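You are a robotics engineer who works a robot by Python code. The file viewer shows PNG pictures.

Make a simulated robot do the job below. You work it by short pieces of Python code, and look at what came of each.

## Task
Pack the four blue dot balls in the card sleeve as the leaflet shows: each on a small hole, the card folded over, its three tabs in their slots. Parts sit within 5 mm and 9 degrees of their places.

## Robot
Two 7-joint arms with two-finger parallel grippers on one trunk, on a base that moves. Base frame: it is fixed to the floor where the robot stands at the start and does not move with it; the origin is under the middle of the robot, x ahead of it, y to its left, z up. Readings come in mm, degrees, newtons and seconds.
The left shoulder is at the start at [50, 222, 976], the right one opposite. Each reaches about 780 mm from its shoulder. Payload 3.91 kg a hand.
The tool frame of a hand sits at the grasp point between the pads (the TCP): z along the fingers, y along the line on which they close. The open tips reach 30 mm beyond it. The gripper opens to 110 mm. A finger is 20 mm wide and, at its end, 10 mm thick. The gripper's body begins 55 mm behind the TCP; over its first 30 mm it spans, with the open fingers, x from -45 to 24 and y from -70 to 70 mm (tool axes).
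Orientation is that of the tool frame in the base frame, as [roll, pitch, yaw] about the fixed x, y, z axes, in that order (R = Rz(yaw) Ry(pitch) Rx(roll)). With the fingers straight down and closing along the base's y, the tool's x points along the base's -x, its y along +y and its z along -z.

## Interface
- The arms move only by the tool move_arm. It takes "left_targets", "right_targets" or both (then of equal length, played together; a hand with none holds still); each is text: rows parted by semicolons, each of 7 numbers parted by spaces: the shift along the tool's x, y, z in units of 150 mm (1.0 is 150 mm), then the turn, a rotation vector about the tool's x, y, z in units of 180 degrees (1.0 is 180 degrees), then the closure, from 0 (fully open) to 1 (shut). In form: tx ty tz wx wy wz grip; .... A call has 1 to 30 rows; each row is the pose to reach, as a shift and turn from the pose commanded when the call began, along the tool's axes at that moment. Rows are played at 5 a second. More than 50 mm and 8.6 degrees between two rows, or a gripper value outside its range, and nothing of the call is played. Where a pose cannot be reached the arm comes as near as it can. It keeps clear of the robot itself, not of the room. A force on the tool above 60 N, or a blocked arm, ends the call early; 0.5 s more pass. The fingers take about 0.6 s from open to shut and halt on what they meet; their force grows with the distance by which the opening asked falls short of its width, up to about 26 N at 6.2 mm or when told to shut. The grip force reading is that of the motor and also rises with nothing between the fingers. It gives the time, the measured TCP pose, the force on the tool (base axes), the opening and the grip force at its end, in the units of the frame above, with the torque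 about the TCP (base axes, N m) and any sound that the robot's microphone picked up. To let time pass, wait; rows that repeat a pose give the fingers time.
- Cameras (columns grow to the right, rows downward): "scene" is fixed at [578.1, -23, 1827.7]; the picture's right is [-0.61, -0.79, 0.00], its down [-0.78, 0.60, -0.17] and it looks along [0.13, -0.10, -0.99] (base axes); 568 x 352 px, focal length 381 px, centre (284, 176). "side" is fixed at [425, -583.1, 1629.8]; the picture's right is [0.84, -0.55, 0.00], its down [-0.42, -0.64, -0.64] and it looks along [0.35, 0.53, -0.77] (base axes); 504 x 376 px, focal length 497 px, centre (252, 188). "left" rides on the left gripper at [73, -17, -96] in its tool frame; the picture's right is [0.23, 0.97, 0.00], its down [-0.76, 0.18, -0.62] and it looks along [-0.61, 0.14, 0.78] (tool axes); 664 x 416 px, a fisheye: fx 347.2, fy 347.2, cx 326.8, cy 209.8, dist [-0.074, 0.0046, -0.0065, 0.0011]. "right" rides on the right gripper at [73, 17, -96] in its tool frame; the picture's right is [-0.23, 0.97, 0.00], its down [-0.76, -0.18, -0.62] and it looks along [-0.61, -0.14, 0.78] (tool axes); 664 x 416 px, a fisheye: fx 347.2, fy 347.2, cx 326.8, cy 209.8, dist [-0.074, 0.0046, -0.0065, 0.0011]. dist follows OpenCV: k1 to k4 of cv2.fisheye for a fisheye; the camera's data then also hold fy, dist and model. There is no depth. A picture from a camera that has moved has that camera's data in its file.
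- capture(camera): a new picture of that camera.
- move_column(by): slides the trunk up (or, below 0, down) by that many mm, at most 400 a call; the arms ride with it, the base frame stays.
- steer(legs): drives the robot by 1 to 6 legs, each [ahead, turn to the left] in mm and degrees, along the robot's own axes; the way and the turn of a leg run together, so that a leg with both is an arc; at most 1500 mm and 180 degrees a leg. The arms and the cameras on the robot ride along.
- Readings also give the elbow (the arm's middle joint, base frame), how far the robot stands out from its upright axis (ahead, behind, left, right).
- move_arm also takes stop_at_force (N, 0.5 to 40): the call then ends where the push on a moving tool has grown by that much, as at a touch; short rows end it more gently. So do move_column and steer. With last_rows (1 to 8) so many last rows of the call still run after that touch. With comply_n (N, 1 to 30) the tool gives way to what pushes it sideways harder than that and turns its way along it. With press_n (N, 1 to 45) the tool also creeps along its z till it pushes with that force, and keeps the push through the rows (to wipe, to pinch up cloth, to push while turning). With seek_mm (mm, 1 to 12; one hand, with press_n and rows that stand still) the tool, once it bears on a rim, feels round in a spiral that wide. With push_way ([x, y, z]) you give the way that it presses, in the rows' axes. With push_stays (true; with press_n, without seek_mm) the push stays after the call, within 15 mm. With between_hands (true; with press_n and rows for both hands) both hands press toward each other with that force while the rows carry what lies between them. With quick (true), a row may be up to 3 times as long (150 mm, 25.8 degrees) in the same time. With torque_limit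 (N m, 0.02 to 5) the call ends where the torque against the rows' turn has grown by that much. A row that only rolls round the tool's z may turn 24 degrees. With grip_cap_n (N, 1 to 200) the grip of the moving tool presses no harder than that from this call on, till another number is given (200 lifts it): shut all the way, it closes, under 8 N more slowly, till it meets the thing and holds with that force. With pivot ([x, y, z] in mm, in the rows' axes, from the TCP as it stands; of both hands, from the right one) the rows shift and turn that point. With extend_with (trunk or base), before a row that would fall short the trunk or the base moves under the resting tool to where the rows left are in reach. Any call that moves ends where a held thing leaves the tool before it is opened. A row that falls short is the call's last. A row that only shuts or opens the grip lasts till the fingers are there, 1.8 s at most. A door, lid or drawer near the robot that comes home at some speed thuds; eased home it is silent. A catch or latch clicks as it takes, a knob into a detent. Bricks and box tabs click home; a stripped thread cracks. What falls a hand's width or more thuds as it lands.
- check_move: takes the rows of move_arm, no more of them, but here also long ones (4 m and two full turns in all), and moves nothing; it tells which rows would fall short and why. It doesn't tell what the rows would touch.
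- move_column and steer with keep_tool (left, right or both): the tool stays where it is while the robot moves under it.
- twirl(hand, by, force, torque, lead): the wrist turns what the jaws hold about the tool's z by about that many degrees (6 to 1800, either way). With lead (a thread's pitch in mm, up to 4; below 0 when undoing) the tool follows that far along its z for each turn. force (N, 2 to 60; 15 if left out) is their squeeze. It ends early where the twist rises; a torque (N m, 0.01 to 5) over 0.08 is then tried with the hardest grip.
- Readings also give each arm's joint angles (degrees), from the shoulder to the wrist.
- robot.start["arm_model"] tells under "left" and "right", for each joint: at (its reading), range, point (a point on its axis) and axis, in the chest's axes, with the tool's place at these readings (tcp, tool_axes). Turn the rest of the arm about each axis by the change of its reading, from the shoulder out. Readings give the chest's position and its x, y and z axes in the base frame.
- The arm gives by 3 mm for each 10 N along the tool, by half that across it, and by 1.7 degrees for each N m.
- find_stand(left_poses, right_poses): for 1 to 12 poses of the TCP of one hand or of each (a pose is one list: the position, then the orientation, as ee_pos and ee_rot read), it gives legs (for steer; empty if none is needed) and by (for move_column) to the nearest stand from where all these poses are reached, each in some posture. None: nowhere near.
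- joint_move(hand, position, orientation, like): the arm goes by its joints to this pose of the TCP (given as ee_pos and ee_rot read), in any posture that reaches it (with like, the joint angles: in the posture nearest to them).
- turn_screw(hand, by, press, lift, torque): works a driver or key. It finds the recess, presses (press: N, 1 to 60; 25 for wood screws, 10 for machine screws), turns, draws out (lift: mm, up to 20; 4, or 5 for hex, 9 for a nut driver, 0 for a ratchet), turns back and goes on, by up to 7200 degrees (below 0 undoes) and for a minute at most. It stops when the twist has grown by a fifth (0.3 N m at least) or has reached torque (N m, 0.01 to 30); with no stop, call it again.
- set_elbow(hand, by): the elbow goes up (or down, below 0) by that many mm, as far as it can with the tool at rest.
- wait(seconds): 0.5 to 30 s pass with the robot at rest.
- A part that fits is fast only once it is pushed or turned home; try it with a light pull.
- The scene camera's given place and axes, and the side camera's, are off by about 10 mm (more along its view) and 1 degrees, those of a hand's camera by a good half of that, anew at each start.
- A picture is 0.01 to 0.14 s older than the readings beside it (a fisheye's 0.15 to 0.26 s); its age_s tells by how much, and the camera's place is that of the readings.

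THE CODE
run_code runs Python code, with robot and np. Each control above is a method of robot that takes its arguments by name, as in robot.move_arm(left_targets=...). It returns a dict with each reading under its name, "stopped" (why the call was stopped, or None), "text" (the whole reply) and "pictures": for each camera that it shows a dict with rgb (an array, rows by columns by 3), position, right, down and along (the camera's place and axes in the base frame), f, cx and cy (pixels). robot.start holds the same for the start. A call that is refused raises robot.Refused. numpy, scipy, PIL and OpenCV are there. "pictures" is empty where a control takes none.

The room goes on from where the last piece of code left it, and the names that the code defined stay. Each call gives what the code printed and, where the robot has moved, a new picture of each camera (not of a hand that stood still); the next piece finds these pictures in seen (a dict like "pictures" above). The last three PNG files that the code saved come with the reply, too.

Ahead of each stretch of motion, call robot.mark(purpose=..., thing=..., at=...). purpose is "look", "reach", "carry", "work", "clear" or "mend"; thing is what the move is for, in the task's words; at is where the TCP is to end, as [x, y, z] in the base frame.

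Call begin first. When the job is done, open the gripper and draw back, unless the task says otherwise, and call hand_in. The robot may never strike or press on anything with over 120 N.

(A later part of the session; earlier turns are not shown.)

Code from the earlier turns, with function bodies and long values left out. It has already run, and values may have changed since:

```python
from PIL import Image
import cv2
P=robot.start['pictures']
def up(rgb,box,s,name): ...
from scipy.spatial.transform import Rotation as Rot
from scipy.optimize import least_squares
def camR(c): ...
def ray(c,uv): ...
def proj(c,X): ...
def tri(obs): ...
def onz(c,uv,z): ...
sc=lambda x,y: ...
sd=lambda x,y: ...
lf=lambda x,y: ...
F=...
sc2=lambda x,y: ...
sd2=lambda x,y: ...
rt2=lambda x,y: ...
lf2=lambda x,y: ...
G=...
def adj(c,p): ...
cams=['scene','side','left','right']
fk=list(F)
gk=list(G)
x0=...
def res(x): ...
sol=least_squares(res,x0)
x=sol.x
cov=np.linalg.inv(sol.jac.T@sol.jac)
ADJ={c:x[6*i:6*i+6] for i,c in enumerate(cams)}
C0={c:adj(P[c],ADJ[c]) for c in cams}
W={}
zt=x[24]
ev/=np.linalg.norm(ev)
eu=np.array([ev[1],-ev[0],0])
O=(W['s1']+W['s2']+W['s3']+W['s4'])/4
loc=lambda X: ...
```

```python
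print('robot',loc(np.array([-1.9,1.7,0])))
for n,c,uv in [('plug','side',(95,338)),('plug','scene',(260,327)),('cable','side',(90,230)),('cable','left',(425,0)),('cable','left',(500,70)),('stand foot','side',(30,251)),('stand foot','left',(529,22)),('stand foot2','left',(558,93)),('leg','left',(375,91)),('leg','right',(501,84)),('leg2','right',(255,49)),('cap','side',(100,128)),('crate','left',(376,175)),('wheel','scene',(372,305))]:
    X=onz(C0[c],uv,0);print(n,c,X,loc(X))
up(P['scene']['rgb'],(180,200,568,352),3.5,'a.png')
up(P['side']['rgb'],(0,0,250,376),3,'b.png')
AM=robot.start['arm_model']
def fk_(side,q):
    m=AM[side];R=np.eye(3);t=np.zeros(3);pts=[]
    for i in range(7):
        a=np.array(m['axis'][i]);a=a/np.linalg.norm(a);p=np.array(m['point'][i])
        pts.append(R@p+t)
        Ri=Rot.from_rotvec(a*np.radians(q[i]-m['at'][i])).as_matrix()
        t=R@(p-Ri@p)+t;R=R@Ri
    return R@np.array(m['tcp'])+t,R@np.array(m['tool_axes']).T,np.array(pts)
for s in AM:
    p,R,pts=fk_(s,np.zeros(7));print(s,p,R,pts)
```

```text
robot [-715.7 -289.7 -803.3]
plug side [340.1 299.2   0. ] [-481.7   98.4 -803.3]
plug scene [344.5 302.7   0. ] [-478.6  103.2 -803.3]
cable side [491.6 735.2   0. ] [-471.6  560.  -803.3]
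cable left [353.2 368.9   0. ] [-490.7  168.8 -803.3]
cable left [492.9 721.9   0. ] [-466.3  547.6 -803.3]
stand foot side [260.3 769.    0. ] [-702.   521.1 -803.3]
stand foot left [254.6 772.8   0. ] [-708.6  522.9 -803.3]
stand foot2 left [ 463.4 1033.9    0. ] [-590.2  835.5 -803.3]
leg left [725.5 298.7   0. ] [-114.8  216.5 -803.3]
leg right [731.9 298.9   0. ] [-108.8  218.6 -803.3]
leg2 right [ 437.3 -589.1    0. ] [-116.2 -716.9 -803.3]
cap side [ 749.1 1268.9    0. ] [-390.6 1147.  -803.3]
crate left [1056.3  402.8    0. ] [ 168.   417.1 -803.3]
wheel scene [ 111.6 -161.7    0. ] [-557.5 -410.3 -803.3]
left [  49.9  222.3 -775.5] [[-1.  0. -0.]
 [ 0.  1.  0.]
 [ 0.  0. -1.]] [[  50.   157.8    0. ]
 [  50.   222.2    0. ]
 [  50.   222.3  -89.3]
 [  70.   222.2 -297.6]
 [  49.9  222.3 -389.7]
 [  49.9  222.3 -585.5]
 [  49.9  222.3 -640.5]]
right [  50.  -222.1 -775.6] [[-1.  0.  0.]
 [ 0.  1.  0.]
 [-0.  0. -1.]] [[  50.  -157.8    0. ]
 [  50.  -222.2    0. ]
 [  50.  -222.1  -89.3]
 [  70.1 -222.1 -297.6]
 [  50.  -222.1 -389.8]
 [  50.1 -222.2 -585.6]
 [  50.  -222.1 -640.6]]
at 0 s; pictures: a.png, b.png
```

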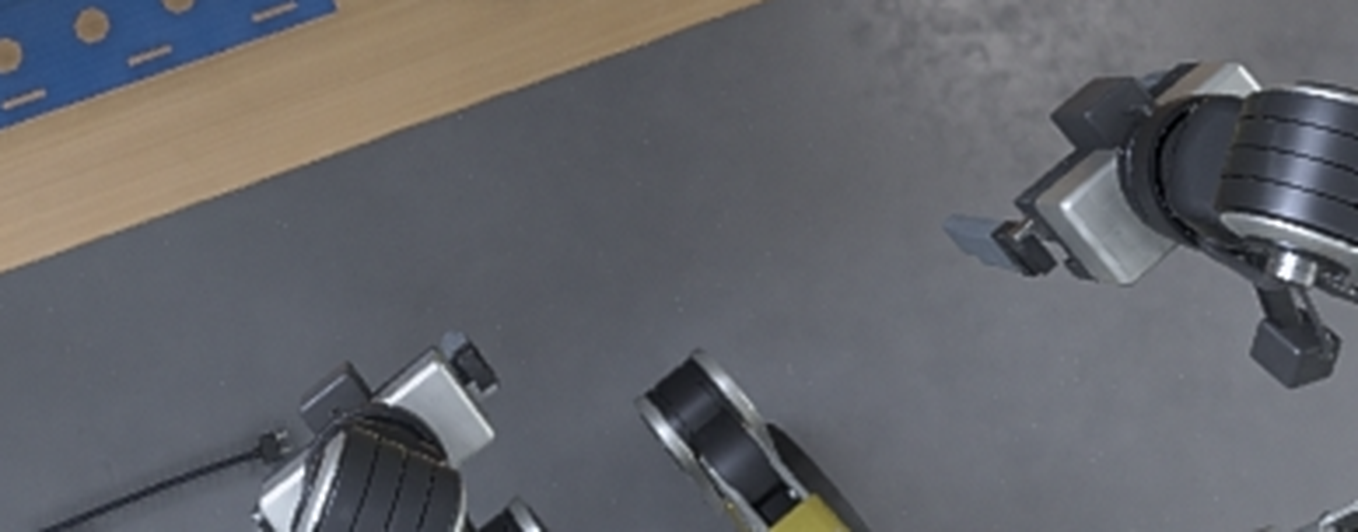

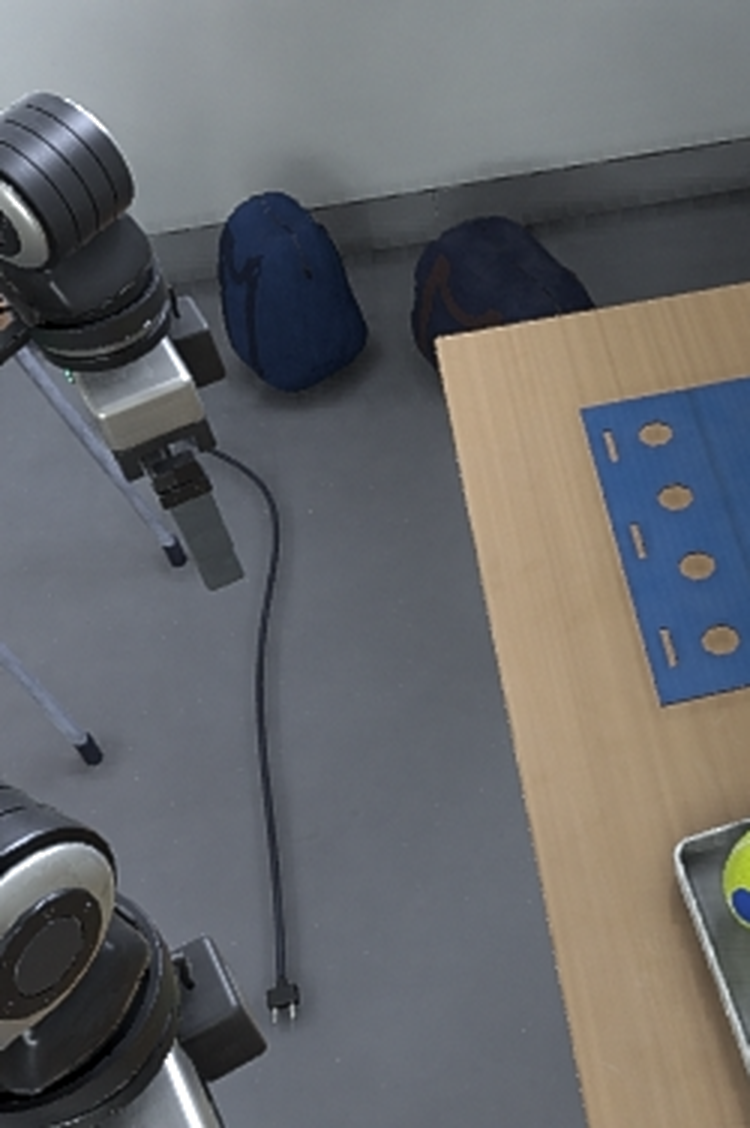

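```python
for n,c,uv,c2,uv2 in [('tray NL','scene',sc2(322,778),'side',sd2(78,293)),('tray FL','scene',sc2(102,292),'side',sd2(717,92)),('tray FR','scene',sc2(592,78),'side',sd2(1027,705))]:
    print(n,loc(tri([(C0[c],uv),(C0[c2],uv2)])[0]))
print('tray NR',loc(tri([(C0['scene'],sc2(828,563)),(C0['right'],rt2(80,143))])[0]))
def Rz(a): return Rot.from_euler('z',a,degrees=True).as_matrix()
def Ry(a): return Rot.from_euler('y',a,degrees=True).as_matrix()
def Rx(a): return Rot.from_euler('x',a,degrees=True).as_matrix()
RD=np.diag([-1.,1,-1])
def ik(side,p,R,q0,w=0.02):
    rg=np.array(AM[side]['range'])
    def r(q):
        pp,RR,pts=fk_(side,q)
        return np.r_[pp-p,200*Rot.from_matrix(RR@R.T).as_rotvec(),w*(q-q0)]
    s=least_squares(r,np.clip(q0,rg[:,0]+.3,rg[:,1]-.3),bounds=(rg[:,0]+.2,rg[:,1]-.2))
    return s.x,np.linalg.norm(s.fun[:6])
def interp(p0,R0,p1,R1,t):
    return p0+(p1-p0)*t, Rot.from_rotvec(Rot.from_matrix(R1@R0.T).as_rotvec()*t).as_matrix()@R0
def sim(side,stand,poses,q=None):
    u0,v0,h,zc=stand
    q=np.array(AM[side]['at']) if q is None else np.array(q)
    for n,p,R in poses:
        p1=Rz(-h)@(np.array(p,float)-[u0,v0,zc]);R1=Rz(-h)@R
        p0,R0,_=fk_(side,q);em=0
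        for t in np.linspace(0,1,7)[1:]:
            q,e=ik(side,*interp(p0,R0,p1,R1,t),q);em=max(em,e)
        pts=fk_(side,q)[2]
        print(side,n,'err %.1f'%em,np.round(q),'elbow',np.round(Rz(h)@pts[3]+[u0,v0,zc]))
e2=lambda a:np.array([np.cos(np.radians(a)),0,np.sin(np.radians(a))])
def side_pose(t1,t2,t3,tilt=12,s=18,v=150):
    p=np.array([36,v,1.5])+59.5*e2(t1)+72*e2(t1+t2)+s*e2(t1+t2+t3)
    a=e2(t1+t2+t3);c,s_=np.cos(np.radians(tilt)),np.sin(np.radians(tilt))
    z=c*np.array([0,-1,0])+s_*a;x=-c*a+s_*np.array([0,-1,0])
    return p,np.array([x,np.cross(z,x),z]).T
def web_pose(t,v=0):
    return np.array([36,v,1.5])+Ry(-t)@np.array([95.4,0,28.5]),Ry(-t)@Rz(180)@RD
RP=[('A',[-16,-308,50],Rz(50)@RD),('s1',[0,103,50],Rz(90)@RD),('B',[70,-301,50],Rz(140)@RD),('s2',[0,35,50],Rz(90)@RD),('D',[77,-387,50],Rz(50)@RD),('s3',[0,-35,50],Rz(90)@RD),('C',[-8,-394,50],Rz(140)@RD),('s4',[0,-103,50],Rz(90)@RD),('web0',*web_pose(0)),('web30',*web_pose(30)),('web60',*web_pose(60)),('flange',[-70,-50,25],Ry(-45)@Rz(180)@RD)]
LP=[('side60',*side_pose(60,0,0)),('30',*side_pose(65,30,30)),('50',*side_pose(70,50,50)),('70',*side_pose(80,70,70)),('90',*side_pose(90,90,90))]
for st in [(-420,-140,0,280),(-400,-140,10,280)]:
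    print(st);sim('right',st,RP);sim('left',st,LP)
```

```text
tray NL [ -65.8 -262.8   20.5]
tray FL [ 114.2 -250.    22.1]
tray FR [ 128.2 -432.    22.7]
tray NR [ -53.1 -446.1   22.4]
(-420, -140, 0, 280)
right A err 0.0 [ -59.  147.   43.  112.  -74.   56. -167.] elbow [-142. -514.  398.]
right s1 err 285.4 [ -66.  147.   64.  125.  -93.   32. -172.] elbow [-130. -510.  378.]
right B err 129.7 [ -51.  147.   14.  112. -164.   -6. -172.] elbow [-162. -521.  422.]
right s2 err 231.3 [ -66.  147.   63.  125.  -94.   36. -172.] elbow [-130. -510.  378.]
right D err 39.3 [ -66.  141.   47.   98.  -83.   61. -172.] elbow [-146. -540.  366.]
right s3 err 178.5 [ -66.  147.   61.  124.  -95.   40. -172.] elbow [-130. -511.  377.]
right C err 99.0 [ -40.  147.   -3.  121. -164.   -7. -172.] elbow [-196. -526.  458.]
right s4 err 131.3 [ -66.  147.   59.  124.  -96.   45. -172.] elbow [-130. -511.  377.]
right web0 err 300.7 [ -66.  147.   44.  112. -164.   -3. -172.] elbow [-130. -513.  372.]
right web30 err 292.1 [ -63.  147.   48.  120. -164.   17. -172.] elbow [-135. -513.  385.]
right web60 err 300.9 [ -55.  147.   48.  133. -164.   37. -172.] elbow [-151. -513.  415.]
right flange err 261.5 [ -61.  147.   43.  144. -164.   42. -172.] elbow [-138. -514.  391.]
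left side60 err 144.4 [  38.    6.   41.   85.  -89.  115. -172.] elbow [-177.  127.   57.]
left 30 err 292.1 [  37.   -2.   54.  109.  -62.  115. -172.] elbow [-180.   89.   50.]
left 50 err 308.6 [113.  14. 147.  83.  68. 115. -64.] elbow [-100.  166.  374.]
left 70 err 13.7 [ 106.   15.  147.   82.   66.  115. -120.] elbow [-92. 168. 344.]
left 90 err 3.2 [ 100.   15.  147.   83.   74.  112. -172.] elbow [-88. 172. 314.]
(-400, -140, 10, 280)
right A err 0.0 [ -50.  132.   33.  126.  -82.   56. -158.] elbow [-107. -530.  400.]
right s1 err 229.1 [ -66.  147.   63.  121.  -87.   36. -172.] elbow [ -50. -454.  378.]
right B err 98.6 [ -42.  147.   -1.  118. -164.   -7. -172.] elbow [-105. -479.  451.]
right s2 err 175.2 [ -66.  147.   62.  121.  -87.   41. -172.] elbow [ -50. -455.  377.]
right D err 23.3 [ -66.  119.   51.  109.  -89.   71. -172.] elbow [-121. -573.  333.]
right s3 err 122.4 [ -66.  147.   60.  121.  -88.   47. -172.] elbow [ -50. -455.  377.]
right C err 73.9 [ -32.  147.  -17.  129. -164.   -4. -172.] elbow [-137. -490.  477.]
right s4 err 74.5 [ -66.  147.   58.  122.  -88.   53. -172.] elbow [ -50. -455.  376.]
right web0 err 240.9 [ -66.  147.   39.  108. -164.   -3. -172.] elbow [ -50. -459.  371.]
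right web30 err 240.3 [ -59.  147.   41.  122. -164.   22. -172.] elbow [ -61. -460.  397.]
right web60 err 257.1 [ -55.  147.   42.  135. -164.   46. -172.] elbow [ -72. -462.  417.]
right flange err 225.9 [ -65.  147.   40.  144. -164.   50. -172.] elbow [ -51. -459.  375.]
left side60 err 151.4 [  38.    2.   28.   85.  -90.  109. -172.] elbow [-199.  142.   57.]
left 30 err 299.9 [  37.   -7.   44.  108.  -66.  115. -172.] elbow [-196.   97.   53.]
left 50 err 325.6 [110.   0. 147.  80.  75. 115. -62.] elbow [-110.  150.  364.]
left 70 err 24.8 [ 105.    1.  147.   81.   71.  115. -118.] elbow [-105.  156.  340.]
left 90 err 0.0 [  98.    3.  147.   80.   79.  114. -170.] elbow [-103.  165.  306.]
at 0 s; pictures: none, as the robot has not moved
```

```python
RP=[('A',[-16,-308,50],Rz(-130)@RD),('s1',[0,103,50],Rz(-90)@RD),('B',[70,-301,50],Rz(-40)@RD),('s2',[0,35,50],Rz(-90)@RD),('D',[77,-387,50],Rz(-130)@RD),('s3',[0,-35,50],Rz(-90)@RD),('C',[-8,-394,50],Rz(-40)@RD),('s4',[0,-103,50],Rz(-90)@RD),('web0',*web_pose(0)),('web30',*web_pose(30)),('web60',*web_pose(60)),('flange',[-70,-50,25],Ry(-45)@Rz(180)@RD)]
for st in [(-400,-140,0,250),(-400,-140,10,250)]:
    print(st);sim('right',st,RP)
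rng=np.random.default_rng(0)
def allsol(side,st,p,R,n=25):
    u0,v0,h,zc=st;p1=Rz(-h)@(np.array(p,float)-[u0,v0,zc]);R1=Rz(-h)@R
    rg=np.array(AM[side]['range']);out=[]
    for i in range(n):
        q,e=ik(side,p1,R1,rng.uniform(rg[:,0],rg[:,1]),w=0.005)
        if e<1: out.append((np.round(q),np.round(Rz(h)@fk_(side,q)[2][3]+[u0,v0,zc])))
    for o in sorted(out,key=lambda o:(o[0][5]>0,o[1][2])):print('  ',*o)
for nm,p,R in [LP[0],LP[-1]]:
    print(nm);allsol('left',(-400,-140,0,250),p,R)
```

```text
(-400, -140, 0, 250)
right A err 0.0 [-51. 147.  40. 117. -69.  55.  13.] elbow [-141. -514.  399.]
right s1 err 273.0 [-66. 147.  68. 123. -81.  35.  -3.] elbow [-111. -510.  349.]
right B err 5.7 [-66. 147.  55.  97. -71.  67. -86.] elbow [-110. -512.  345.]
right s2 err 217.7 [-66. 147.  67. 122. -81.  39.  -5.] elbow [-110. -510.  349.]
right D err 0.0 [-64. 137.  51.  94. -72.  69.  -8.] elbow [-138. -553.  338.]
right s3 err 162.9 [-66. 147.  66. 121. -80.  45.  -8.] elbow [-110. -510.  349.]
right C err 0.0 [-63. 123.  55. 116. -82.  74. -87.] elbow [-190. -604.  319.]
right s4 err 112.0 [-66. 147.  65. 119. -79.  52. -10.] elbow [-110. -510.  348.]
right web0 err 229.8 [-66. 147.  61. 110. -79.  37.  71.] elbow [-110. -511.  347.]
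right web30 err 196.2 [ -66.  147.   66.  117. -111.   40.   91.] elbow [-110. -510.  349.]
right web60 err 188.1 [ -66.  147.   66.  128. -143.   49.  108.] elbow [-110. -510.  349.]
right flange err 165.3 [ -66.  147.   61.  141. -135.   53.  117.] elbow [-110. -511.  347.]
(-400, -140, 10, 250)
right A err 0.0 [-35. 147.  18. 127. -63.  43.  12.] elbow [-127. -478.  446.]
right s1 err 220.4 [-66. 147.  66. 118. -80.  39.   1.] elbow [ -51. -454.  349.]
right B err 0.0 [-65. 131.  55. 106. -78.  71. -80.] elbow [ -86. -528.  328.]
right s2 err 166.1 [-66. 147.  65. 118. -79.  45.  -0.] elbow [ -51. -454.  349.]
right D err 0.0 [-58. 120.  47. 104. -78.  72.  -4.] elbow [-128. -573.  323.]
right s3 err 112.3 [-66. 147.  64. 117. -78.  51.  -2.] elbow [ -50. -454.  348.]
right C err 0.0 [-58. 104.  53. 125. -88.  81. -84.] elbow [-185. -618.  285.]
right s4 err 62.1 [-66. 147.  63. 116. -78.  59.  -4.] elbow [ -50. -454.  348.]
right web0 err 169.4 [-66. 147.  59. 104. -76.  42.  74.] elbow [ -50. -455.  346.]
right web30 err 141.3 [ -66.  147.   64.  114. -110.   48.   96.] elbow [ -50. -454.  348.]
right web60 err 145.0 [ -66.  147.   64.  127. -141.   60.  113.] elbow [ -50. -454.  348.]
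right flange err 136.2 [ -66.  147.   60.  142. -132.   62.  124.] elbow [ -50. -455.  347.]
side60
   [  43.   17.   30.   58.   99. -115.  -40.] [-146.  176.   54.]
   [  39.   25.   14.   58.  115. -106.  -43.] [-167.  213.   54.]
   [  43.   17.   30.   58.   99. -115.  -40.] [-146.  176.   54.]
   [  43.   17.   30.   58.   99. -115.  -40.] [-146.  176.   54.]
   [ 38.  38. -10.  58. 137. -95. -51.] [-188.  263.   77.]
   [ 38.  38. -10.  58. 137. -95. -51.] [-188.  263.   77.]
   [  75.   57.  -98.   58. -164.  -87.  -82.] [-178.  321.  201.]
   [  81.   56. -109.   58. -158.  -88.  -85.] [-172.  319.  215.]
   [ 54.  54. -57.  58.  -8.  86. 111.] [-192.  314.  147.]
   [ 58.  55. -65.  58.  -2.  86. 108.] [-190.  317.  159.]
   [  88.   54. -124.   58.   31.   91.   90.] [-162.  313.  233.]
   [  98.   48. -147.   58.   46.   96.   84.] [-142.  296.  262.]
90
   [  10.   27.   24.   92.  108. -115.  108.] [-288.  225.   -4.]
   [   7.   33.   19.   92.  113. -109.  106.] [-301.  248.    7.]
   [ 39.  79. -63.  92. 164. -74.  69.] [-297.  371.  200.]
   [ 39.  79. -63.  92. 164. -74.  69.] [-297.  371.  200.]
   [ 39.  79. -63.  92. 164. -74.  69.] [-297.  371.  200.]
   [ 39.  79. -63.  92. 164. -74.  69.] [-297.  371.  200.]
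   [ -60.  115.   12.   92. -164.  -74.   42.] [-229.  351.  297.]
   [ -60.  115.   12.   92. -164.  -74.   42.] [-229.  351.  297.]
   [ 105.   12.  142.   92. -108. -115.    3.] [-68. 159. 308.]
   [ -58.  125.   -0.   92. -151.  -79.   31.] [-194.  325.  324.]
   [ -63.  147.  -19.   92. -128.  -93.   14.] [-123.  251.  344.]
   [ 10.  27.  24.  92. -72. 115. -72.] [-288.  225.   -4.]
   [ 10.  27.  24.  92. -72. 115. -72.] [-288.  225.   -4.]
   [  4.  40.  13.  92. -61. 102. -78.] [-313.  277.   27.]
   [  39.   79.  -63.   92.  -16.   74. -111.] [-298.  371.  199.]
   [ 103.   77. -139.   92.    0.   73. -125.] [-267.  368.  253.]
at 0 s; pictures: none, as the robot has not moved
```

```python
st=(-400,-130,5,240)
allsol('right',st,RP[1][1],RP[1][2],20)
for q in ([40,70,60,90,-70,80,0],):
    sim('right',st,RP,q)
sim('left',st,LP,[58,55,-65,58,-2,86,108])
```

```text
right A err 0.0 [  53.   48.  -45.  122. -104.  115.   17.] elbow [-138. -542.  124.]
right s1 err 10.5 [ 90. -23. -90.  51. -90.  88. -11.] elbow [ -77. -190.  240.]
right B err 0.0 [ 90.  48. -90. 101. -90.  90. -82.] elbow [ -99. -535.  241.]
right s2 err 0.0 [ 90. -10. -90.  69. -90.  90.  -6.] elbow [ -49. -250.  241.]
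right D err 0.0 [ 90.  59. -91.  99. -90.  90.  -5.] elbow [-141. -577.  241.]
right s3 err 0.0 [ 90.   4. -90.  86. -90.  90.  -3.] elbow [ -34. -322.  241.]
right C err 0.0 [ 90.  72. -90. 120. -90.  90. -87.] elbow [-196. -613.  241.]
right s4 err 0.0 [ 90.  17. -90.  99. -90.  90.  -3.] elbow [ -36. -390.  241.]
right web0 err 0.0 [ 88. -18. -91.  28. -91.  88.  51.] elbow [ -66. -211.  230.]
right web30 err 0.0 [  97.   -4.  -99.   76. -112.   81.   88.] elbow [ -41. -282.  271.]
right web60 err 0.0 [ 102.   -8. -109.   98. -136.   92.  117.] elbow [ -50. -264.  296.]
right flange err 0.0 [  94.   -6. -109.  119. -129.  102.  132.] elbow [ -43. -270.  253.]
left side60 err 0.0 [ 62.  47. -67.  55.  -5.  86. 111.] elbow [-193.  317.  147.]
left 30 err 0.0 [ 54.  51. -54.  65. -13.  95.  52.] elbow [-221.  331.  132.]
left 50 err 0.0 [ 47.  55. -45.  74. -22.  97.  10.] elbow [-247.  342.  124.]
left 70 err 0.0 [ 34.  59. -34.  85. -33.  92. -39.] elbow [-288.  353.  114.]
left 90 err 0.0 [ 18.  59. -22.  91. -41.  84. -89.] elbow [-324.  352.   94.]
at 0 s; pictures: none, as the robot has not moved
```

```python
def arcs(s,legs):
    u,v,h=s
    for d,a in legs:
        for i in range(100):
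            hh=np.radians(h+a/200);u+=d/100*np.cos(hh);v+=d/100*np.sin(hh);h+=a/100
    return np.array([u,v,h])
s0=(-715.7,-289.7,17.7);goal=np.array([-390,-148,8])
s=least_squares(lambda p:arcs(s0,[(p[0],p[1]),(p[0],p[2])])-goal,[180,15,-25]).x
legs=[[float(s[0]),float(s[1])],[float(s[0]),float(s[2])]];print(legs)
robot.mark(purpose='reach',thing='blue dot balls and card sleeve',at=[float(v) for v in W['A']+[0,0,15]])
LOG=[]
r=robot.steer(legs=legs);print(r['text'])
if r['stopped'] is None:
    LOG.append(dict(r=r,pics={c:robot.capture(camera=c)['pictures'][c] for c in cams}))
    r=robot.move_column(by=60);print(r['text'])
last=r
```

```text
[[178.83564873615722, 16.461382611216212], [178.83564873615722, -26.161382611215416]]
t: 3.0
left_ee_pos: [819.8, 24.8, 1038.9]
left_ee_rot: [-180.0, -0.1, 169.8]
left_contact_force: [0.5, -0.1, -0.3]
left_wrist_torque: [0.02, 0.01, 0.02]
left_opening: 110.0
left_grip_force: 0.1
left_joint angles: [115.1, 15.9, -78.6, 69.1, -72.3, 114.8, -120.4]
left_elbow: [712.7, 262.5, 1104.9]
right_ee_pos: [644.8, -330.3, 1093.8]
right_ee_rot: [-180.0, 0.0, 169.7]
right_contact_force: [-1.0, -1.3, -0.1]
right_wrist_torque: [0.0, -0.01, -0.02]
right_opening: 109.9
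right_grip_force: 0.0
right_joint angles: [-11.2, 133.5, 40.7, 91.6, -44.2, 107.3, -150.5]
right_elbow: [383.2, -406.7, 1184.5]
trunk travel left (down, up): [-218.0, 264.0]
robot x, y, heading: [350.8, 35.9, -10.1]
stands out: [507.0, 293.0, 353.0, 503.0]
chest position: [354.6, 35.3, 975.9]
chest axes: [[0.9843, -0.1765, -0.0002], [0.1765, 0.9843, 0.0001], [0.0002, -0.0001, 1.0]]
t: 4.3
left_ee_pos: [820.1, 23.8, 1099.0]
left_ee_rot: [-180.0, -0.1, 169.9]
left_contact_force: [0.2, -0.3, 0.5]
left_wrist_torque: [-0.04, -0.04, 0.01]
left_opening: 110.0
left_grip_force: 0.0
left_joint angles: [115.0, 15.9, -78.6, 69.2, -72.3, 114.7, -120.4]
left_elbow: [713.7, 257.9, 1163.8]
right_ee_pos: [644.5, -329.3, 1153.1]
right_ee_rot: [-180.0, 0.0, 169.7]
right_contact_force: [-0.3, 0.7, 0.0]
right_wrist_torque: [-0.01, -0.03, 0.0]
right_opening: 109.9
right_grip_force: 0.0
right_joint angles: [-11.2, 133.6, 40.6, 91.5, -44.2, 107.3, -150.6]
right_elbow: [382.8, -407.6, 1244.5]
trunk travel left (down, up): [-278.0, 204.0]
robot x, y, heading: [351.3, 35.9, -10.1]
stands out: [507.0, 293.0, 354.0, 503.0]
chest position: [354.3, 34.8, 1036.3]
chest axes: [[0.9842, -0.177, -0.0001], [0.177, 0.9842, 0.0001], [0.0001, -0.0001, 1.0]]
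at 4 s; pictures: scene, right, left, side
```

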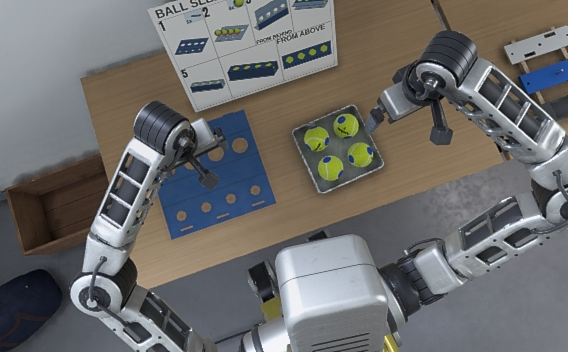

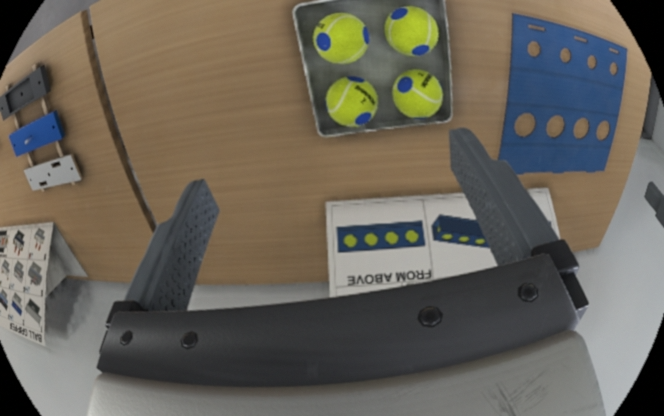

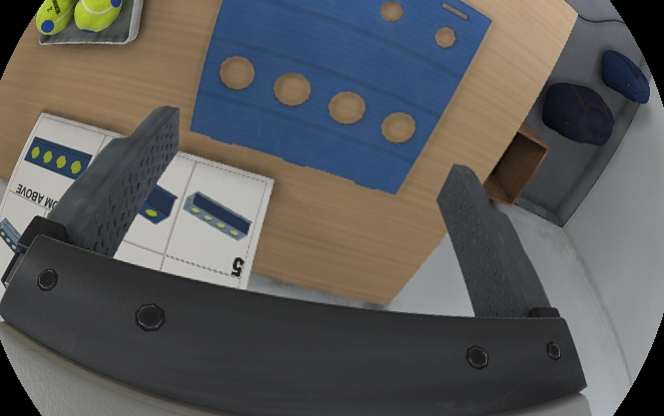

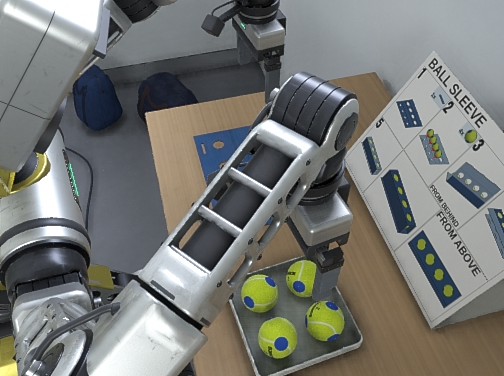

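```python
from scipy import ndimage as ndi
LOG.append(dict(r=last,pics=dict(seen)))
LOG.insert(0,dict(r=robot.start,pics=P))
def samp(c,X,order=1):
    uv=proj(c,X.reshape(-1,3));im=c['rgb'].astype(float)
    return np.stack([ndi.map_coordinates(im[...,k],[uv[:,1]-.5,uv[:,0]-.5],order=order,cval=0) for k in range(3)],-1).reshape(X.shape[:-1]+(3,))
def circfit(c,X0,a,b,r0,score,rr=(0.55,1.5),thr=12):
    X=X0.copy()
    for it in range(3):
        an=np.linspace(0,2*np.pi,72,endpoint=False);rs=np.linspace(rr[0]*r0,rr[1]*r0,80)
        pts=X+rs[None,:,None]*(np.cos(an)[:,None,None]*a+np.sin(an)[:,None,None]*b)
        s=score(samp(c,pts));g=-ndi.gaussian_filter1d(s,2.5,axis=1,order=1)
        i=g.argmax(1);w=g.max(1);ok=(w>0.45*np.percentile(w,75))&(i>1)&(i<78)
        if ok.sum()<20:return None
        xy=np.c_[rs[i]*np.cos(an),rs[i]*np.sin(an)][ok]
        f=least_squares(lambda p:np.hypot(*(xy-p[:2]).T)-p[2],[0,0,r0],loss='cauchy',f_scale=0.7)
        X=X+f.x[0]*a+f.x[1]*b
    return X,f.x[2],int((np.abs(f.fun)<1.2).sum())
wood=lambda s:s[...,0]-0.6*s[...,2]
yel=lambda s:s[...,1]-s[...,2]-0.5*np.maximum(s[...,0]-s[...,1],0)
def find_hole(c,X,r0): return circfit(c,X,eu,ev,r0,wood,rr=(0.3,1.7) if r0<15 else (0.55,1.5))
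def find_ball(c,X):
    d=X-c['position'];d/=np.linalg.norm(d);a=np.cross(d,[1,0,0.1]);a/=np.linalg.norm(a)
    return circfit(c,X,a,np.cross(d,a),33,yel,rr=(0.7,1.3))
OBS=[] # (cam name, pic, key, uv, sigma)
for k,o in {**F,**G}.items():
    if k[0] in 'cld':
        for c,uv in o.items(): OBS.append((c,P[c],k,np.array(uv),0.6))
def addobs(cn,pic,keys,minin=45):
    c=adj(pic,ADJ[cn])
    for k in keys:
        f=find_ball(c,W[k]) if k in 'ABCD' else find_hole(c,W[k],13.5 if k[0]=='s' else 22)
        if f is None: print(cn,k,'none');continue
        print(cn,k,f[0]-W[k],round(f[1],1),f[2],'' if f[2]>=minin else 'SKIP')
        if f[2]>=minin: OBS.append((cn,pic,k,proj(c,f[0])[0],0.3))
SH=['s1','s2','s3','s4'];BH=['b1','b2','b3','b4'];BL=list('ABCD')
addobs('scene',P['scene'],SH+BH+BL);addobs('side',P['side'],SH+BH+BL)
addobs('left',P['left'],SH+['C']);addobs('right',P['right'],['A','C'])
addobs('right',LOG[1]['pics']['right'],SH+BH+['B','D']);addobs('right',LOG[2]['pics']['right'],SH+BH+BL)
addobs('left',LOG[1]['pics']['left'],BH);addobs('left',LOG[2]['pics']['left'],BH+['s1','s2'])
up(LOG[1]['pics']['left']['rgb'],(140,0,540,220),3.5,'a.png')
```

```text
scene s1 [-0.2 -0.   0. ] 12.7 72 
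scene s2 [-0.3  0.1  0. ] 12.7 70 
scene s3 [0.  0.2 0. ] 13.0 72 
scene s4 [-0.4  0.1  0. ] 12.7 69 
scene b1 [0.1 0.  0. ] 21.8 70 
scene b2 [-0.1  0.1  0. ] 21.7 72 
scene b3 [-0.1  0.3  0. ] 21.7 72 
scene b4 [-0.2  0.2  0. ] 21.8 72 
scene A [ 0.9  0.3 -0. ] 32.1 45 
scene B [-0.5  0.1 -0.1] 32.2 31 SKIP
scene C [-0.6  0.2 -0.1] 32.8 42 SKIP
scene D [ 0.4  0.4 -0.1] 32.6 47 
side s1 [-0.2 -1.1  0. ] 12.2 68 
side s2 [-0.3 -0.9  0. ] 12.1 71 
side s3 [-0.2 -0.6  0. ] 12.1 71 
side s4 [-0.4 -0.5  0. ] 12.2 72 
side b1 [-0.5 -0.8  0. ] 20.9 65 
side b2 [-0.7 -0.7  0. ] 20.9 70 
side b3 [-0.7 -0.7  0. ] 21.0 71 
side b4 [-0.6 -0.5  0. ] 21.1 72 
side A [ 0.5 -0.2  0.1] 32.7 43 SKIP
side B [-0.6  0.6  0. ] 32.3 59 
side C [-0.6 -0.1 -0.2] 32.1 56 
side D [-0.2  0.6  0.1] 32.4 35 SKIP
left s1 [-0.8 -0.1  0. ] 12.0 71 
left s2 [-0.7 -0.1  0. ] 11.9 72 
left s3 [-0.7  0.1  0. ] 11.9 71 
left s4 [-1.1 -0.   0. ] 11.9 70 
left C [ 0.3 -0.1  0.4] 32.3 48 
right A [0.1 0.4 0.2] 32.3 59 
right C [ 0.2 -0.1  0.3] 32.5 41 SKIP
right s1 [ 0.4 -0.6  0. ] 11.6 65 
right s2 [0.7 0.3 0. ] 11.8 67 
right s3 [0.9 0.8 0. ] 12.1 72 
right s4 [0.6 1.  0. ] 12.3 72 
right b1 [-0.4 -0.4  0. ] 20.7 67 
right b2 [-0.7  0.1  0. ] 20.7 66 
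right b3 [-0.6  0.2  0. ] 20.9 71 
right b4 [-0.4  0.7  0. ] 21.1 72 
right B [0.3 1.8 0.4] 32.4 69 
right D [0.6 2.5 0. ] 32.6 46 
right s1 [0.3 0.4 0. ] 12.1 71 
right s2 [-0.  1.  0.] 11.9 71 
right s3 [-0.2  0.8  0. ] 12.2 72 
right s4 [-0.4  1.1  0. ] 12.4 72 
right b1 [-0.4  0.1  0. ] 20.8 69 
right b2 [-1.2  0.2  0. ] 20.9 70 
right b3 [-1.3  0.3  0. ] 21.1 72 
right b4 [-1.3  0.4  0. ] 21.3 72 
right A [0.2 1.2 0.3] 32.7 44 SKIP
right B [-0.9  1.2 -0.2] 32.5 64 
right C [-0.7  1.2 -0.1] 32.8 55 
right D [-0.8  1.9 -0.5] 32.6 48 
left b1 [-0.1  1.5  0. ] 21.4 72 
left b2 [-0.2  1.3  0. ] 21.4 72 
left b3 [-0.3  1.4  0. ] 21.3 72 
left b4 [-0.3  1.   0. ] 21.3 72 
left b1 [0.1 2.6 0. ] 21.5 72 
left b2 [-0.1  2.4  0. ] 21.5 72 
left b3 [-0.1  2.4  0. ] 21.5 72 
left b4 [-0.2  2.3  0. ] 21.4 72 
left s1 [-0.2  3.   0. ] 12.6 72 
left s2 [-0.   2.7  0. ] 12.5 72
at 4 s; pictures: a.png
```

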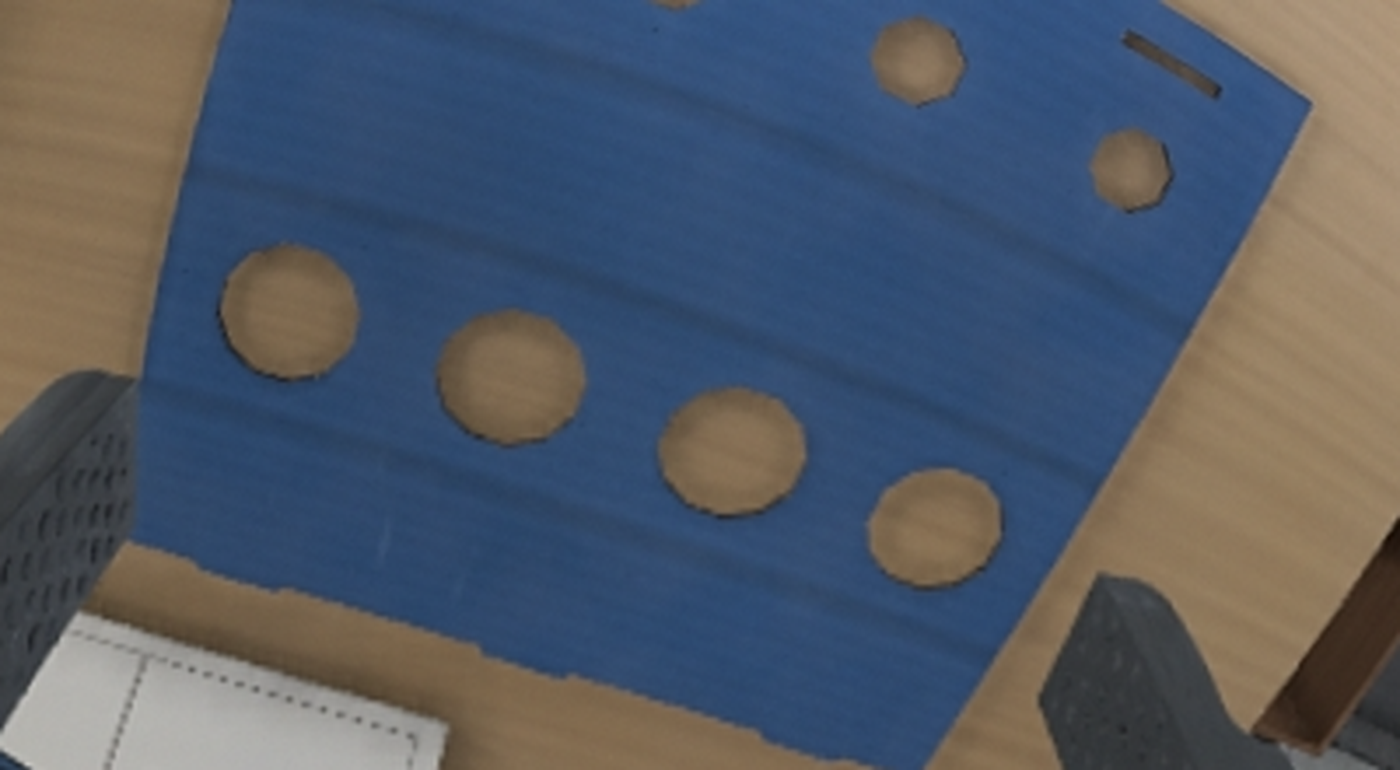

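```python
def pose_of(r,side): return np.array(r[side+'_ee_pos'],float),Rot.from_euler('xyz',r[side+'_ee_rot'],degrees=True).as_matrix()
def crop(rgb,box,s):
    im=Image.fromarray(rgb).crop(box);return np.array(im.resize((int(im.width*s),int(im.height*s)),Image.LANCZOS))
def draw(im,box,s,uvs,col=(255,0,0),line=False):
    q=((np.array(uvs)-box[:2])*s).astype(np.int32)
    if line: cv2.polylines(im,[q],False,col,1,cv2.LINE_AA)
    else:
        for p in q: cv2.circle(im,(int(p[0]),int(p[1])),3,col,-1)
ims=[]
BX={'left':[(130,90,210,170),(415,145,495,225)],'right':[(160,160,240,240),(425,110,505,190)]}
for side in ['left','right']:
    p,R=pose_of(robot.start,side);row=[]
    T=np.array([[a,b,30] for a in(-10,10) for b in(-55,55)])@R.T+p
    for b in BX[side]:
        im=crop(P[side]['rgb'] if side=='left' else seen[side]['rgb'],b,8);draw(im,b,8,proj(P[side],T));draw(im,b,8,proj(C0[side],T),(0,255,0));row.append(im)
    ims.append(np.hstack(row))
Image.fromarray(np.vstack(ims)).save('a.png')
```

```text
at 4 s; pictures: a.png
```

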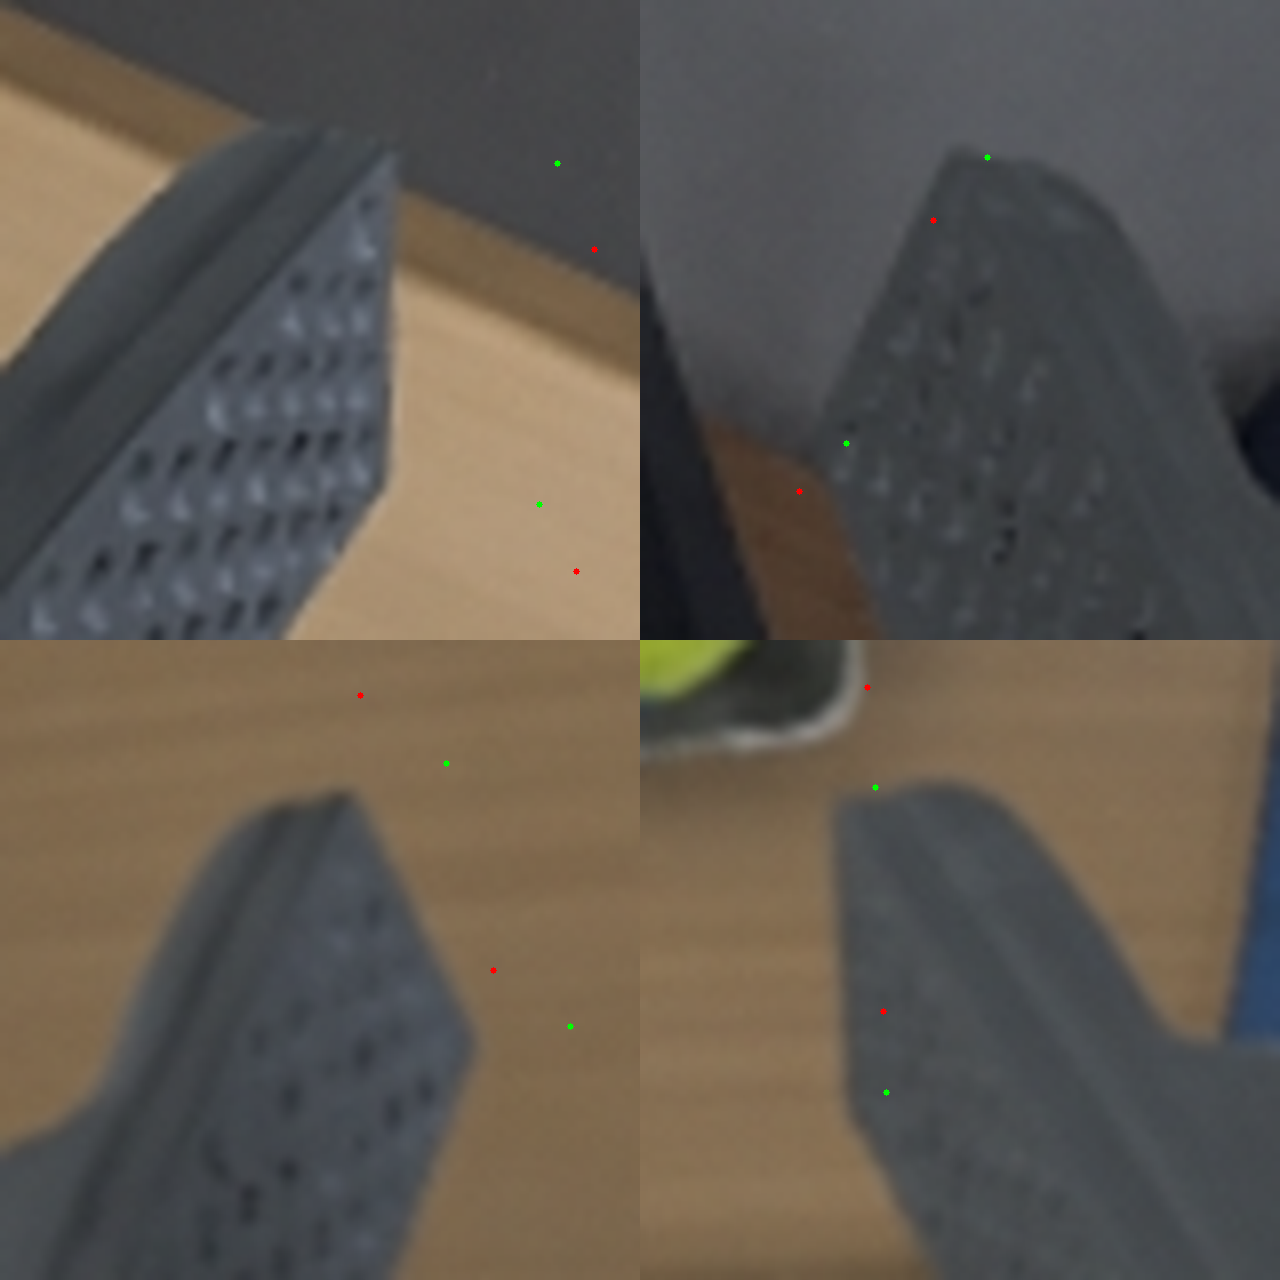

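```python
TIP={'left':{(1,-1):(130+400/8,90+146/8),(-1,-1):(130+388/8,90+487/8),(1,1):(415+(951-640)/8,145+146/8),(-1,1):(415+(811-640)/8,145+432/8)},
'right':{(1,-1):(160+353/8,160+(787-640)/8),(-1,-1):(160+481/8,160+(1047-640)/8),(1,1):(425+(833-640)/8,110+(803-640)/8),(-1,1):(425+(847-640)/8,110+(1112-640)/8)}}
CT={}
for side in ['left','right']:
    ps=[];Rs=[]
    for L in LOG[:1]:
        p,R=pose_of(L['r'],side);c=L['pics'][side];print(side,R.T@(c['position']-p),np.round(R.T@camR(c),4).tolist())
    for L in LOG[1:]:
        p,R=pose_of(L['r'],side);c=L['pics'][side];print(side,R.T@(c['position']-p),np.round(R.T@camR(c),4).tolist())
    sg=-1 if side=='left' else 1
    c=dict(P[side]);c['position']=np.array([73.,17*sg,-96]);c['right']=np.array([-sg*.2282,.9736,0]);c['down']=np.array([-.7613,-sg*.1785,-.6233]);c['along']=np.cross(c['right'],c['down']);CT[side]=c
def BA(extra=None):
    global O,eu,ev,PADJ
    keys=sorted({o[2] for o in OBS});pics=[]
    for o in OBS:
        if o[0] in('left','right') and not any(o[1] is p for p in pics):pics.append(o[1])
    pid={id(p):i for i,p in enumerate(pics)}
    x0=np.r_[np.concatenate([ADJ[c] for c in cams]),10,55,30,O[2],np.zeros(6*len(pics)),np.concatenate([W[k] for k in keys])]
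    o0=28+6*len(pics)
    grp={}
    for o in OBS: grp.setdefault(id(o[1]),[]).append(o)
    def res(x):
        r=[]
        for i,c in enumerate(cams): r+=list(x[6*i:6*i+6]/(np.array([7,7,12,.6,.6,.6])*(1 if i<2 else .55)))
        r+=[(x[24]-10)/1,(x[25]-55)/.7,(x[26]-30)/1]
        r+=list((x[28:o0].reshape(-1,6)/[.6,.6,.6,.08,.08,.08]).ravel())
        X={k:x[o0+3*j:o0+3*j+3] for j,k in enumerate(keys)}
        for k in keys:
            if k[0] in 'sbl' : r.append((X[k][2]-x[27])/0.2)
        for g in grp.values():
            cn,pic=g[0][:2];i=cams.index(cn);c=adj(pic,x[6*i:6*i+6])
            if id(pic) in pid: j=pid[id(pic)];c=adj(c,x[28+6*j:34+6*j])
            r+=list(((proj(c,np.array([X[o[2]] for o in g]))-np.array([o[3] for o in g]))/np.array([o[4] for o in g])[:,None]).ravel())
        for side in TIP:
            i=cams.index(side);c=adj(CT[side],x[6*i:6*i+6])
            r+=list(((proj(c,np.array([[a*x[24],b*x[25],x[26]] for a,b in TIP[side]]))-np.array(list(TIP[side].values())))/0.6).ravel())
        return np.array(r)
    s=least_squares(res,x0,loss='soft_l1',f_scale=2);x=s.x
    for i,c in enumerate(cams):ADJ[c]=x[6*i:6*i+6];print(c,np.round(ADJ[c],2).tolist())
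    PADJ={id(p):x[28+6*j:34+6*j] for j,p in enumerate(pics)}
    sd_=np.sqrt(np.diag(np.linalg.inv(s.jac.T@s.jac)))
    print(x[24:28],'sd z',sd_[27],'sd pt',sd_[-3:],'rms',np.sqrt(np.mean(s.fun**2)))
    for j,k in enumerate(keys):W[k]=x[o0+3*j:o0+3*j+3]
    ev=W['s1']-W['s4']+W['b1']-W['b4'];ev[2]=0;ev/=np.linalg.norm(ev);eu=np.array([ev[1],-ev[0],0]);O=sum(W[k] for k in SH)/4
    print('O',O,np.degrees(np.arctan2(eu[1],eu[0])))
    for k in keys:
        if k[0]!='d':print(k,W[k],loc(W[k]))
addobs('scene',P['scene'],['B','C'],30);addobs('side',P['side'],['A','D'],30);addobs('right',LOG[2]['pics']['right'],['A'],30)
BA()
```

```text
left [ 74.  -17.9 -96. ] [[0.2296, -0.7602, -0.6077], [0.9732, 0.1801, 0.1424], [0.0013, -0.6242, 0.7813]]
left [ 73.2 -17.7 -95.4] [[0.2294, -0.7602, -0.6079], [0.9734, 0.1793, 0.1432], [0.0002, -0.6244, 0.781]]
left [ 73.  -16.3 -94. ] [[0.2277, -0.7603, -0.6085], [0.9737, 0.1775, 0.1427], [-0.0005, -0.6249, 0.7806]]
right [ 72.1  15.8 -96.9] [[-0.2286, -0.7611, -0.607], [0.9735, -0.1784, -0.1429], [0.0005, -0.6236, 0.7818]]
right [ 72.4  17.8 -95.3] [[-0.2262, -0.7613, -0.6076], [0.9741, -0.1755, -0.1426], [0.0019, -0.6242, 0.7813]]
right [ 72.1  15.1 -94.9] [[-0.2272, -0.762, -0.6065], [0.9739, -0.1773, -0.1421], [0.0007, -0.6229, 0.7824]]
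scene B [-0.5  0.1 -0.1] 32.2 31 
scene C [-0.6  0.2 -0.1] 32.8 42 
side A [ 0.5 -0.2  0.1] 32.7 43 
side D [-0.2  0.6  0.1] 32.4 35 
right A [0.2 1.2 0.3] 32.7 44 
scene [-5.91, -4.04, 12.9, -0.17, -0.3, -0.15]
side [-2.41, -6.52, 7.73, 0.17, -0.51, -0.16]
left [5.05, 1.24, 14.02, -0.24, -0.37, -0.09]
right [-0.17, -3.08, -3.89, 0.11, 0.23, -0.34]
[  9.7  55.3  29.8 797.8] sd z 2.063930233292696 sd pt [1.1 0.8 2.1] rms 0.36655049631657993
O [772.7  62.5 797.8] -17.897701874904694
A [ 663.2 -227.3  833.2] [ -15.2 -309.5   35.4]
B [ 746.1 -247.   834.7] [  69.9 -302.8   36.9]
C [ 643.6 -311.7  832.6] [  -7.9 -395.8   34.8]
D [ 727.5 -330.9  833.3] [  77.9 -388.2   35.5]
b1 [929.7 121.  797.8] [131.5 103.9  -0. ]
b2 [908.4  55.1 797.8] [131.4  34.6   0. ]
b3 [887.2 -10.7 797.8] [131.5 -34.6  -0. ]
b4 [865.9 -76.6 797.8] [ 131.5 -103.7   -0. ]
cFL [1030.8  132.5  801.7] [224.1 145.9   3.9]
cFR [ 942.1 -146.4  799.7] [ 225.4 -146.8    1.9]
cNL [768.1 218.6 797. ] [-52.3 147.1  -0.8]
cNR [678.7 -61.  797.1] [ -51.5 -146.5   -0.8]
l1 [769.6 169.2 797.8] [-35.7 100.5   0. ]
l2 [738.7  73.4 797.8] [-35.7  -0.1   0. ]
l3 [707.8 -22.  797.8] [ -35.8 -100.4    0. ]
s1 [804.6 161.4 797.8] [ -0.  103.9   0. ]
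s2 [783.3  95.6 797.8] [-0.  34.7  0. ]
s3 [762.1  29.5 797.8] [  0.  -34.7  -0. ]
s4 [740.8 -36.3 797.8] [   0.  -103.9   -0. ]
at 4 s; pictures: none, as the robot has not moved
```

```python
def RC(): return np.array([eu,ev,[0,0,1.]]).T
def tob(p,R=None):
    q=O+RC()@np.array(p,float)
    return q if R is None else (q,RC()@R)
def eul(R): return [float(a) for a in Rot.from_matrix(R).as_euler('xyz',degrees=True)]
fl=lambda p:[float(a) for a in p]
def chest(r=None):
    r=r or last
    return np.array(r['chest position']),np.array(r['chest axes']).T
def ikb(side,p,R,q0):
    c,Rc=chest();return ik(side,Rc.T@(p-c),Rc.T@R,np.array(q0,float))
def showjm(side,q1):
    q0=np.array(last[side+'_joint angles']);c,Rc=chest()
    for t in np.linspace(0,1,9):
        p,R,pts=fk_(side,q0+(q1-q0)*t)
        print(loc(c+Rc@p),'cam',loc(c+Rc@(p+R@[85,0,-105])),'wrist',loc(c+Rc@pts[5]),'elb',loc(c+Rc@pts[3]))
p,R=side_pose(70,0,0,tilt=14,v=205);p[2]+=25
LW=tob(p,R);qL,e=ikb('left',*LW,[70,50,-80,55,0,86,105]);print(qL,e);showjm('left',qL)
RB=Rz(-86)@RD
RW=tob(loc(W['A'])+[0,0,110],RB);qR,e=ikb('right',*RW,[90,50,-90,110,-90,90,-30]);print(qR,e);showjm('right',qR)
```

```text
[ 70.8  49.3 -76.4  45.5   3.8  99.3 102.9] 0.005949707014638079
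[ 56.6 -23.  301.1] cam [-27.6 -34.3 406.1] wrist [ 56.7 -23.  491.1] elb [-118.   169.2  365.3]
[ 57.3  -9.4 274. ] cam [ 11.5 -39.  397.6] wrist [ 91.4  28.2 457.1] elb [-115.   190.9  337.7]
[ 58.1   5.2 252.6] cam [ 69.1 -23.9 384. ] wrist [118.3  80.9 416.1] elb [-116.2  211.5  309.8]
[ 60.5  22.7 235.8] cam [130.7  15.8 351. ] wrist [136.2 134.4 369.6] elb [-121.5  231.1  282.3]
[ 65.3  45.  222. ] cam [175.9  74.9 293.7] wrist [144.  187.9 319.5] elb [-130.8  249.4  256. ]
[ 72.1  73.7 209.6] cam [188.6 141.2 219.9] wrist [141.3 240.8 267.7] elb [-143.9  266.4  231.4]
[ 79.4 109.8 196.8] cam [164.7 201.7 146.6] wrist [128.1 292.4 216.5] elb [-160.3  282.1  209.2]
[ 85.3 153.6 182.7] cam [112.9 249.5  91.6] wrist [104.5 342.1 167.8] elb [-179.7  296.5  190. ]
[ 87.1 205.  167. ] cam [ 50.2 286.3  65.6] wrist [ 71.4 389.3 123.8] elb [-201.4  309.5  174.2]
[101.6  56.2 -82.8 122.7 -75.2 100.5 -18. ] 0.0033950670743388054
[  -2.  -413.7  355.2] cam [ -86.2 -425.   460.3] wrist [  -2.  -413.7  545.2] elb [-226.5 -565.6  446. ]
[ -18.3 -485.6  333.8] cam [-102.9 -467.   437.5] wrist [ -25.  -499.2  523.2] elb [-268.6 -607.3  412.2]
[ -31.1 -527.1  291.7] cam [-101.9 -492.3  401.4] wrist [ -38.9 -559.4  478.8] elb [-291.7 -638.4  364. ]
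[ -32.7 -533.3  241.4] cam [ -84.4 -494.8  360.2] wrist [ -36.6 -584.6  424.4] elb [-292.  -657.2  311.1]
[ -24.  -507.   197.1] cam [ -56.6 -470.2  323. ] wrist [ -19.8 -571.8  375.7] elb [-270.2 -662.9  264.5]
[ -12.4 -458.   167.4] cam [ -29.2 -420.   296. ] wrist [   1.3 -525.8  344.4] elb [-231.2 -656.   233.5]
[  -6.1 -399.9  152.7] cam [ -12.6 -352.8  279.2] wrist [  13.7 -457.2  332.8] elb [-183.5 -638.1  224.7]
[  -8.1 -346.5  147.4] cam [ -11.5 -282.7  266.4] wrist [   8.3 -380.4  333.6] elb [-137.3 -611.5  240.2]
[ -15.2 -309.5  145.4] cam [ -21.1 -224.7  250.4] wrist [ -15.2 -309.6  335.4] elb [-102.3 -578.7  277.7]
at 4 s; pictures: none, as the robot has not moved
```

```python
CMD={};GRIP={'left':0.,'right':0.}
def brief(r,sides=('left','right')):
    print('t',r['t'],'stopped',r['stopped'])
    for s in sides:
        p,R=pose_of(r,s)
        ex=''
        if s in CMD: ex=f" err {RC().T@(p-CMD[s][0])} {RC().T@Rot.from_matrix(R@CMD[s][1].T).as_rotvec(degrees=True)}"
        print(s,loc(p),ex,'F',RC().T@np.array(r[s+'_contact_force']),'T',np.round(RC().T@np.array(r[s+'_wrist_torque']),2).tolist(),'open',r[s+'_opening'],'gf',r[s+'_grip_force'],'q',np.round(r[s+'_joint angles']),'elb',np.round(loc(np.array(r[s+'_elbow']))))
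    known=('t:','left_','right_','trunk','robot x','stands','chest')
    for l in r['text'].split('\n'):
        if l and not l.startswith(known):print('  >>',l)
robot.mark(purpose='reach',thing='card sleeve',at=fl(LW[0]))
last=robot.joint_move(hand='left',position=fl(LW[0]),orientation=eul(LW[1]),like=fl(qL));CMD['left']=LW;brief(last,['left'])
robot.mark(purpose='reach',thing='first blue dot ball',at=fl(RW[0]))
last=robot.joint_move(hand='right',position=fl(RW[0]),orientation=eul(RW[1]),like=fl(qR));CMD['right']=RW;brief(last)
```

```text
Traceback (most recent call last):
  File "code14", line 14, in <module>
    last=robot.joint_move(hand='left',position=fl(LW[0]),orientation=eul(LW[1]),like=fl(qL));CMD['left']=LW;brief(last,['left'])
Refused: it found no way there; nothing moved
at 4 s; pictures: scene, side
```

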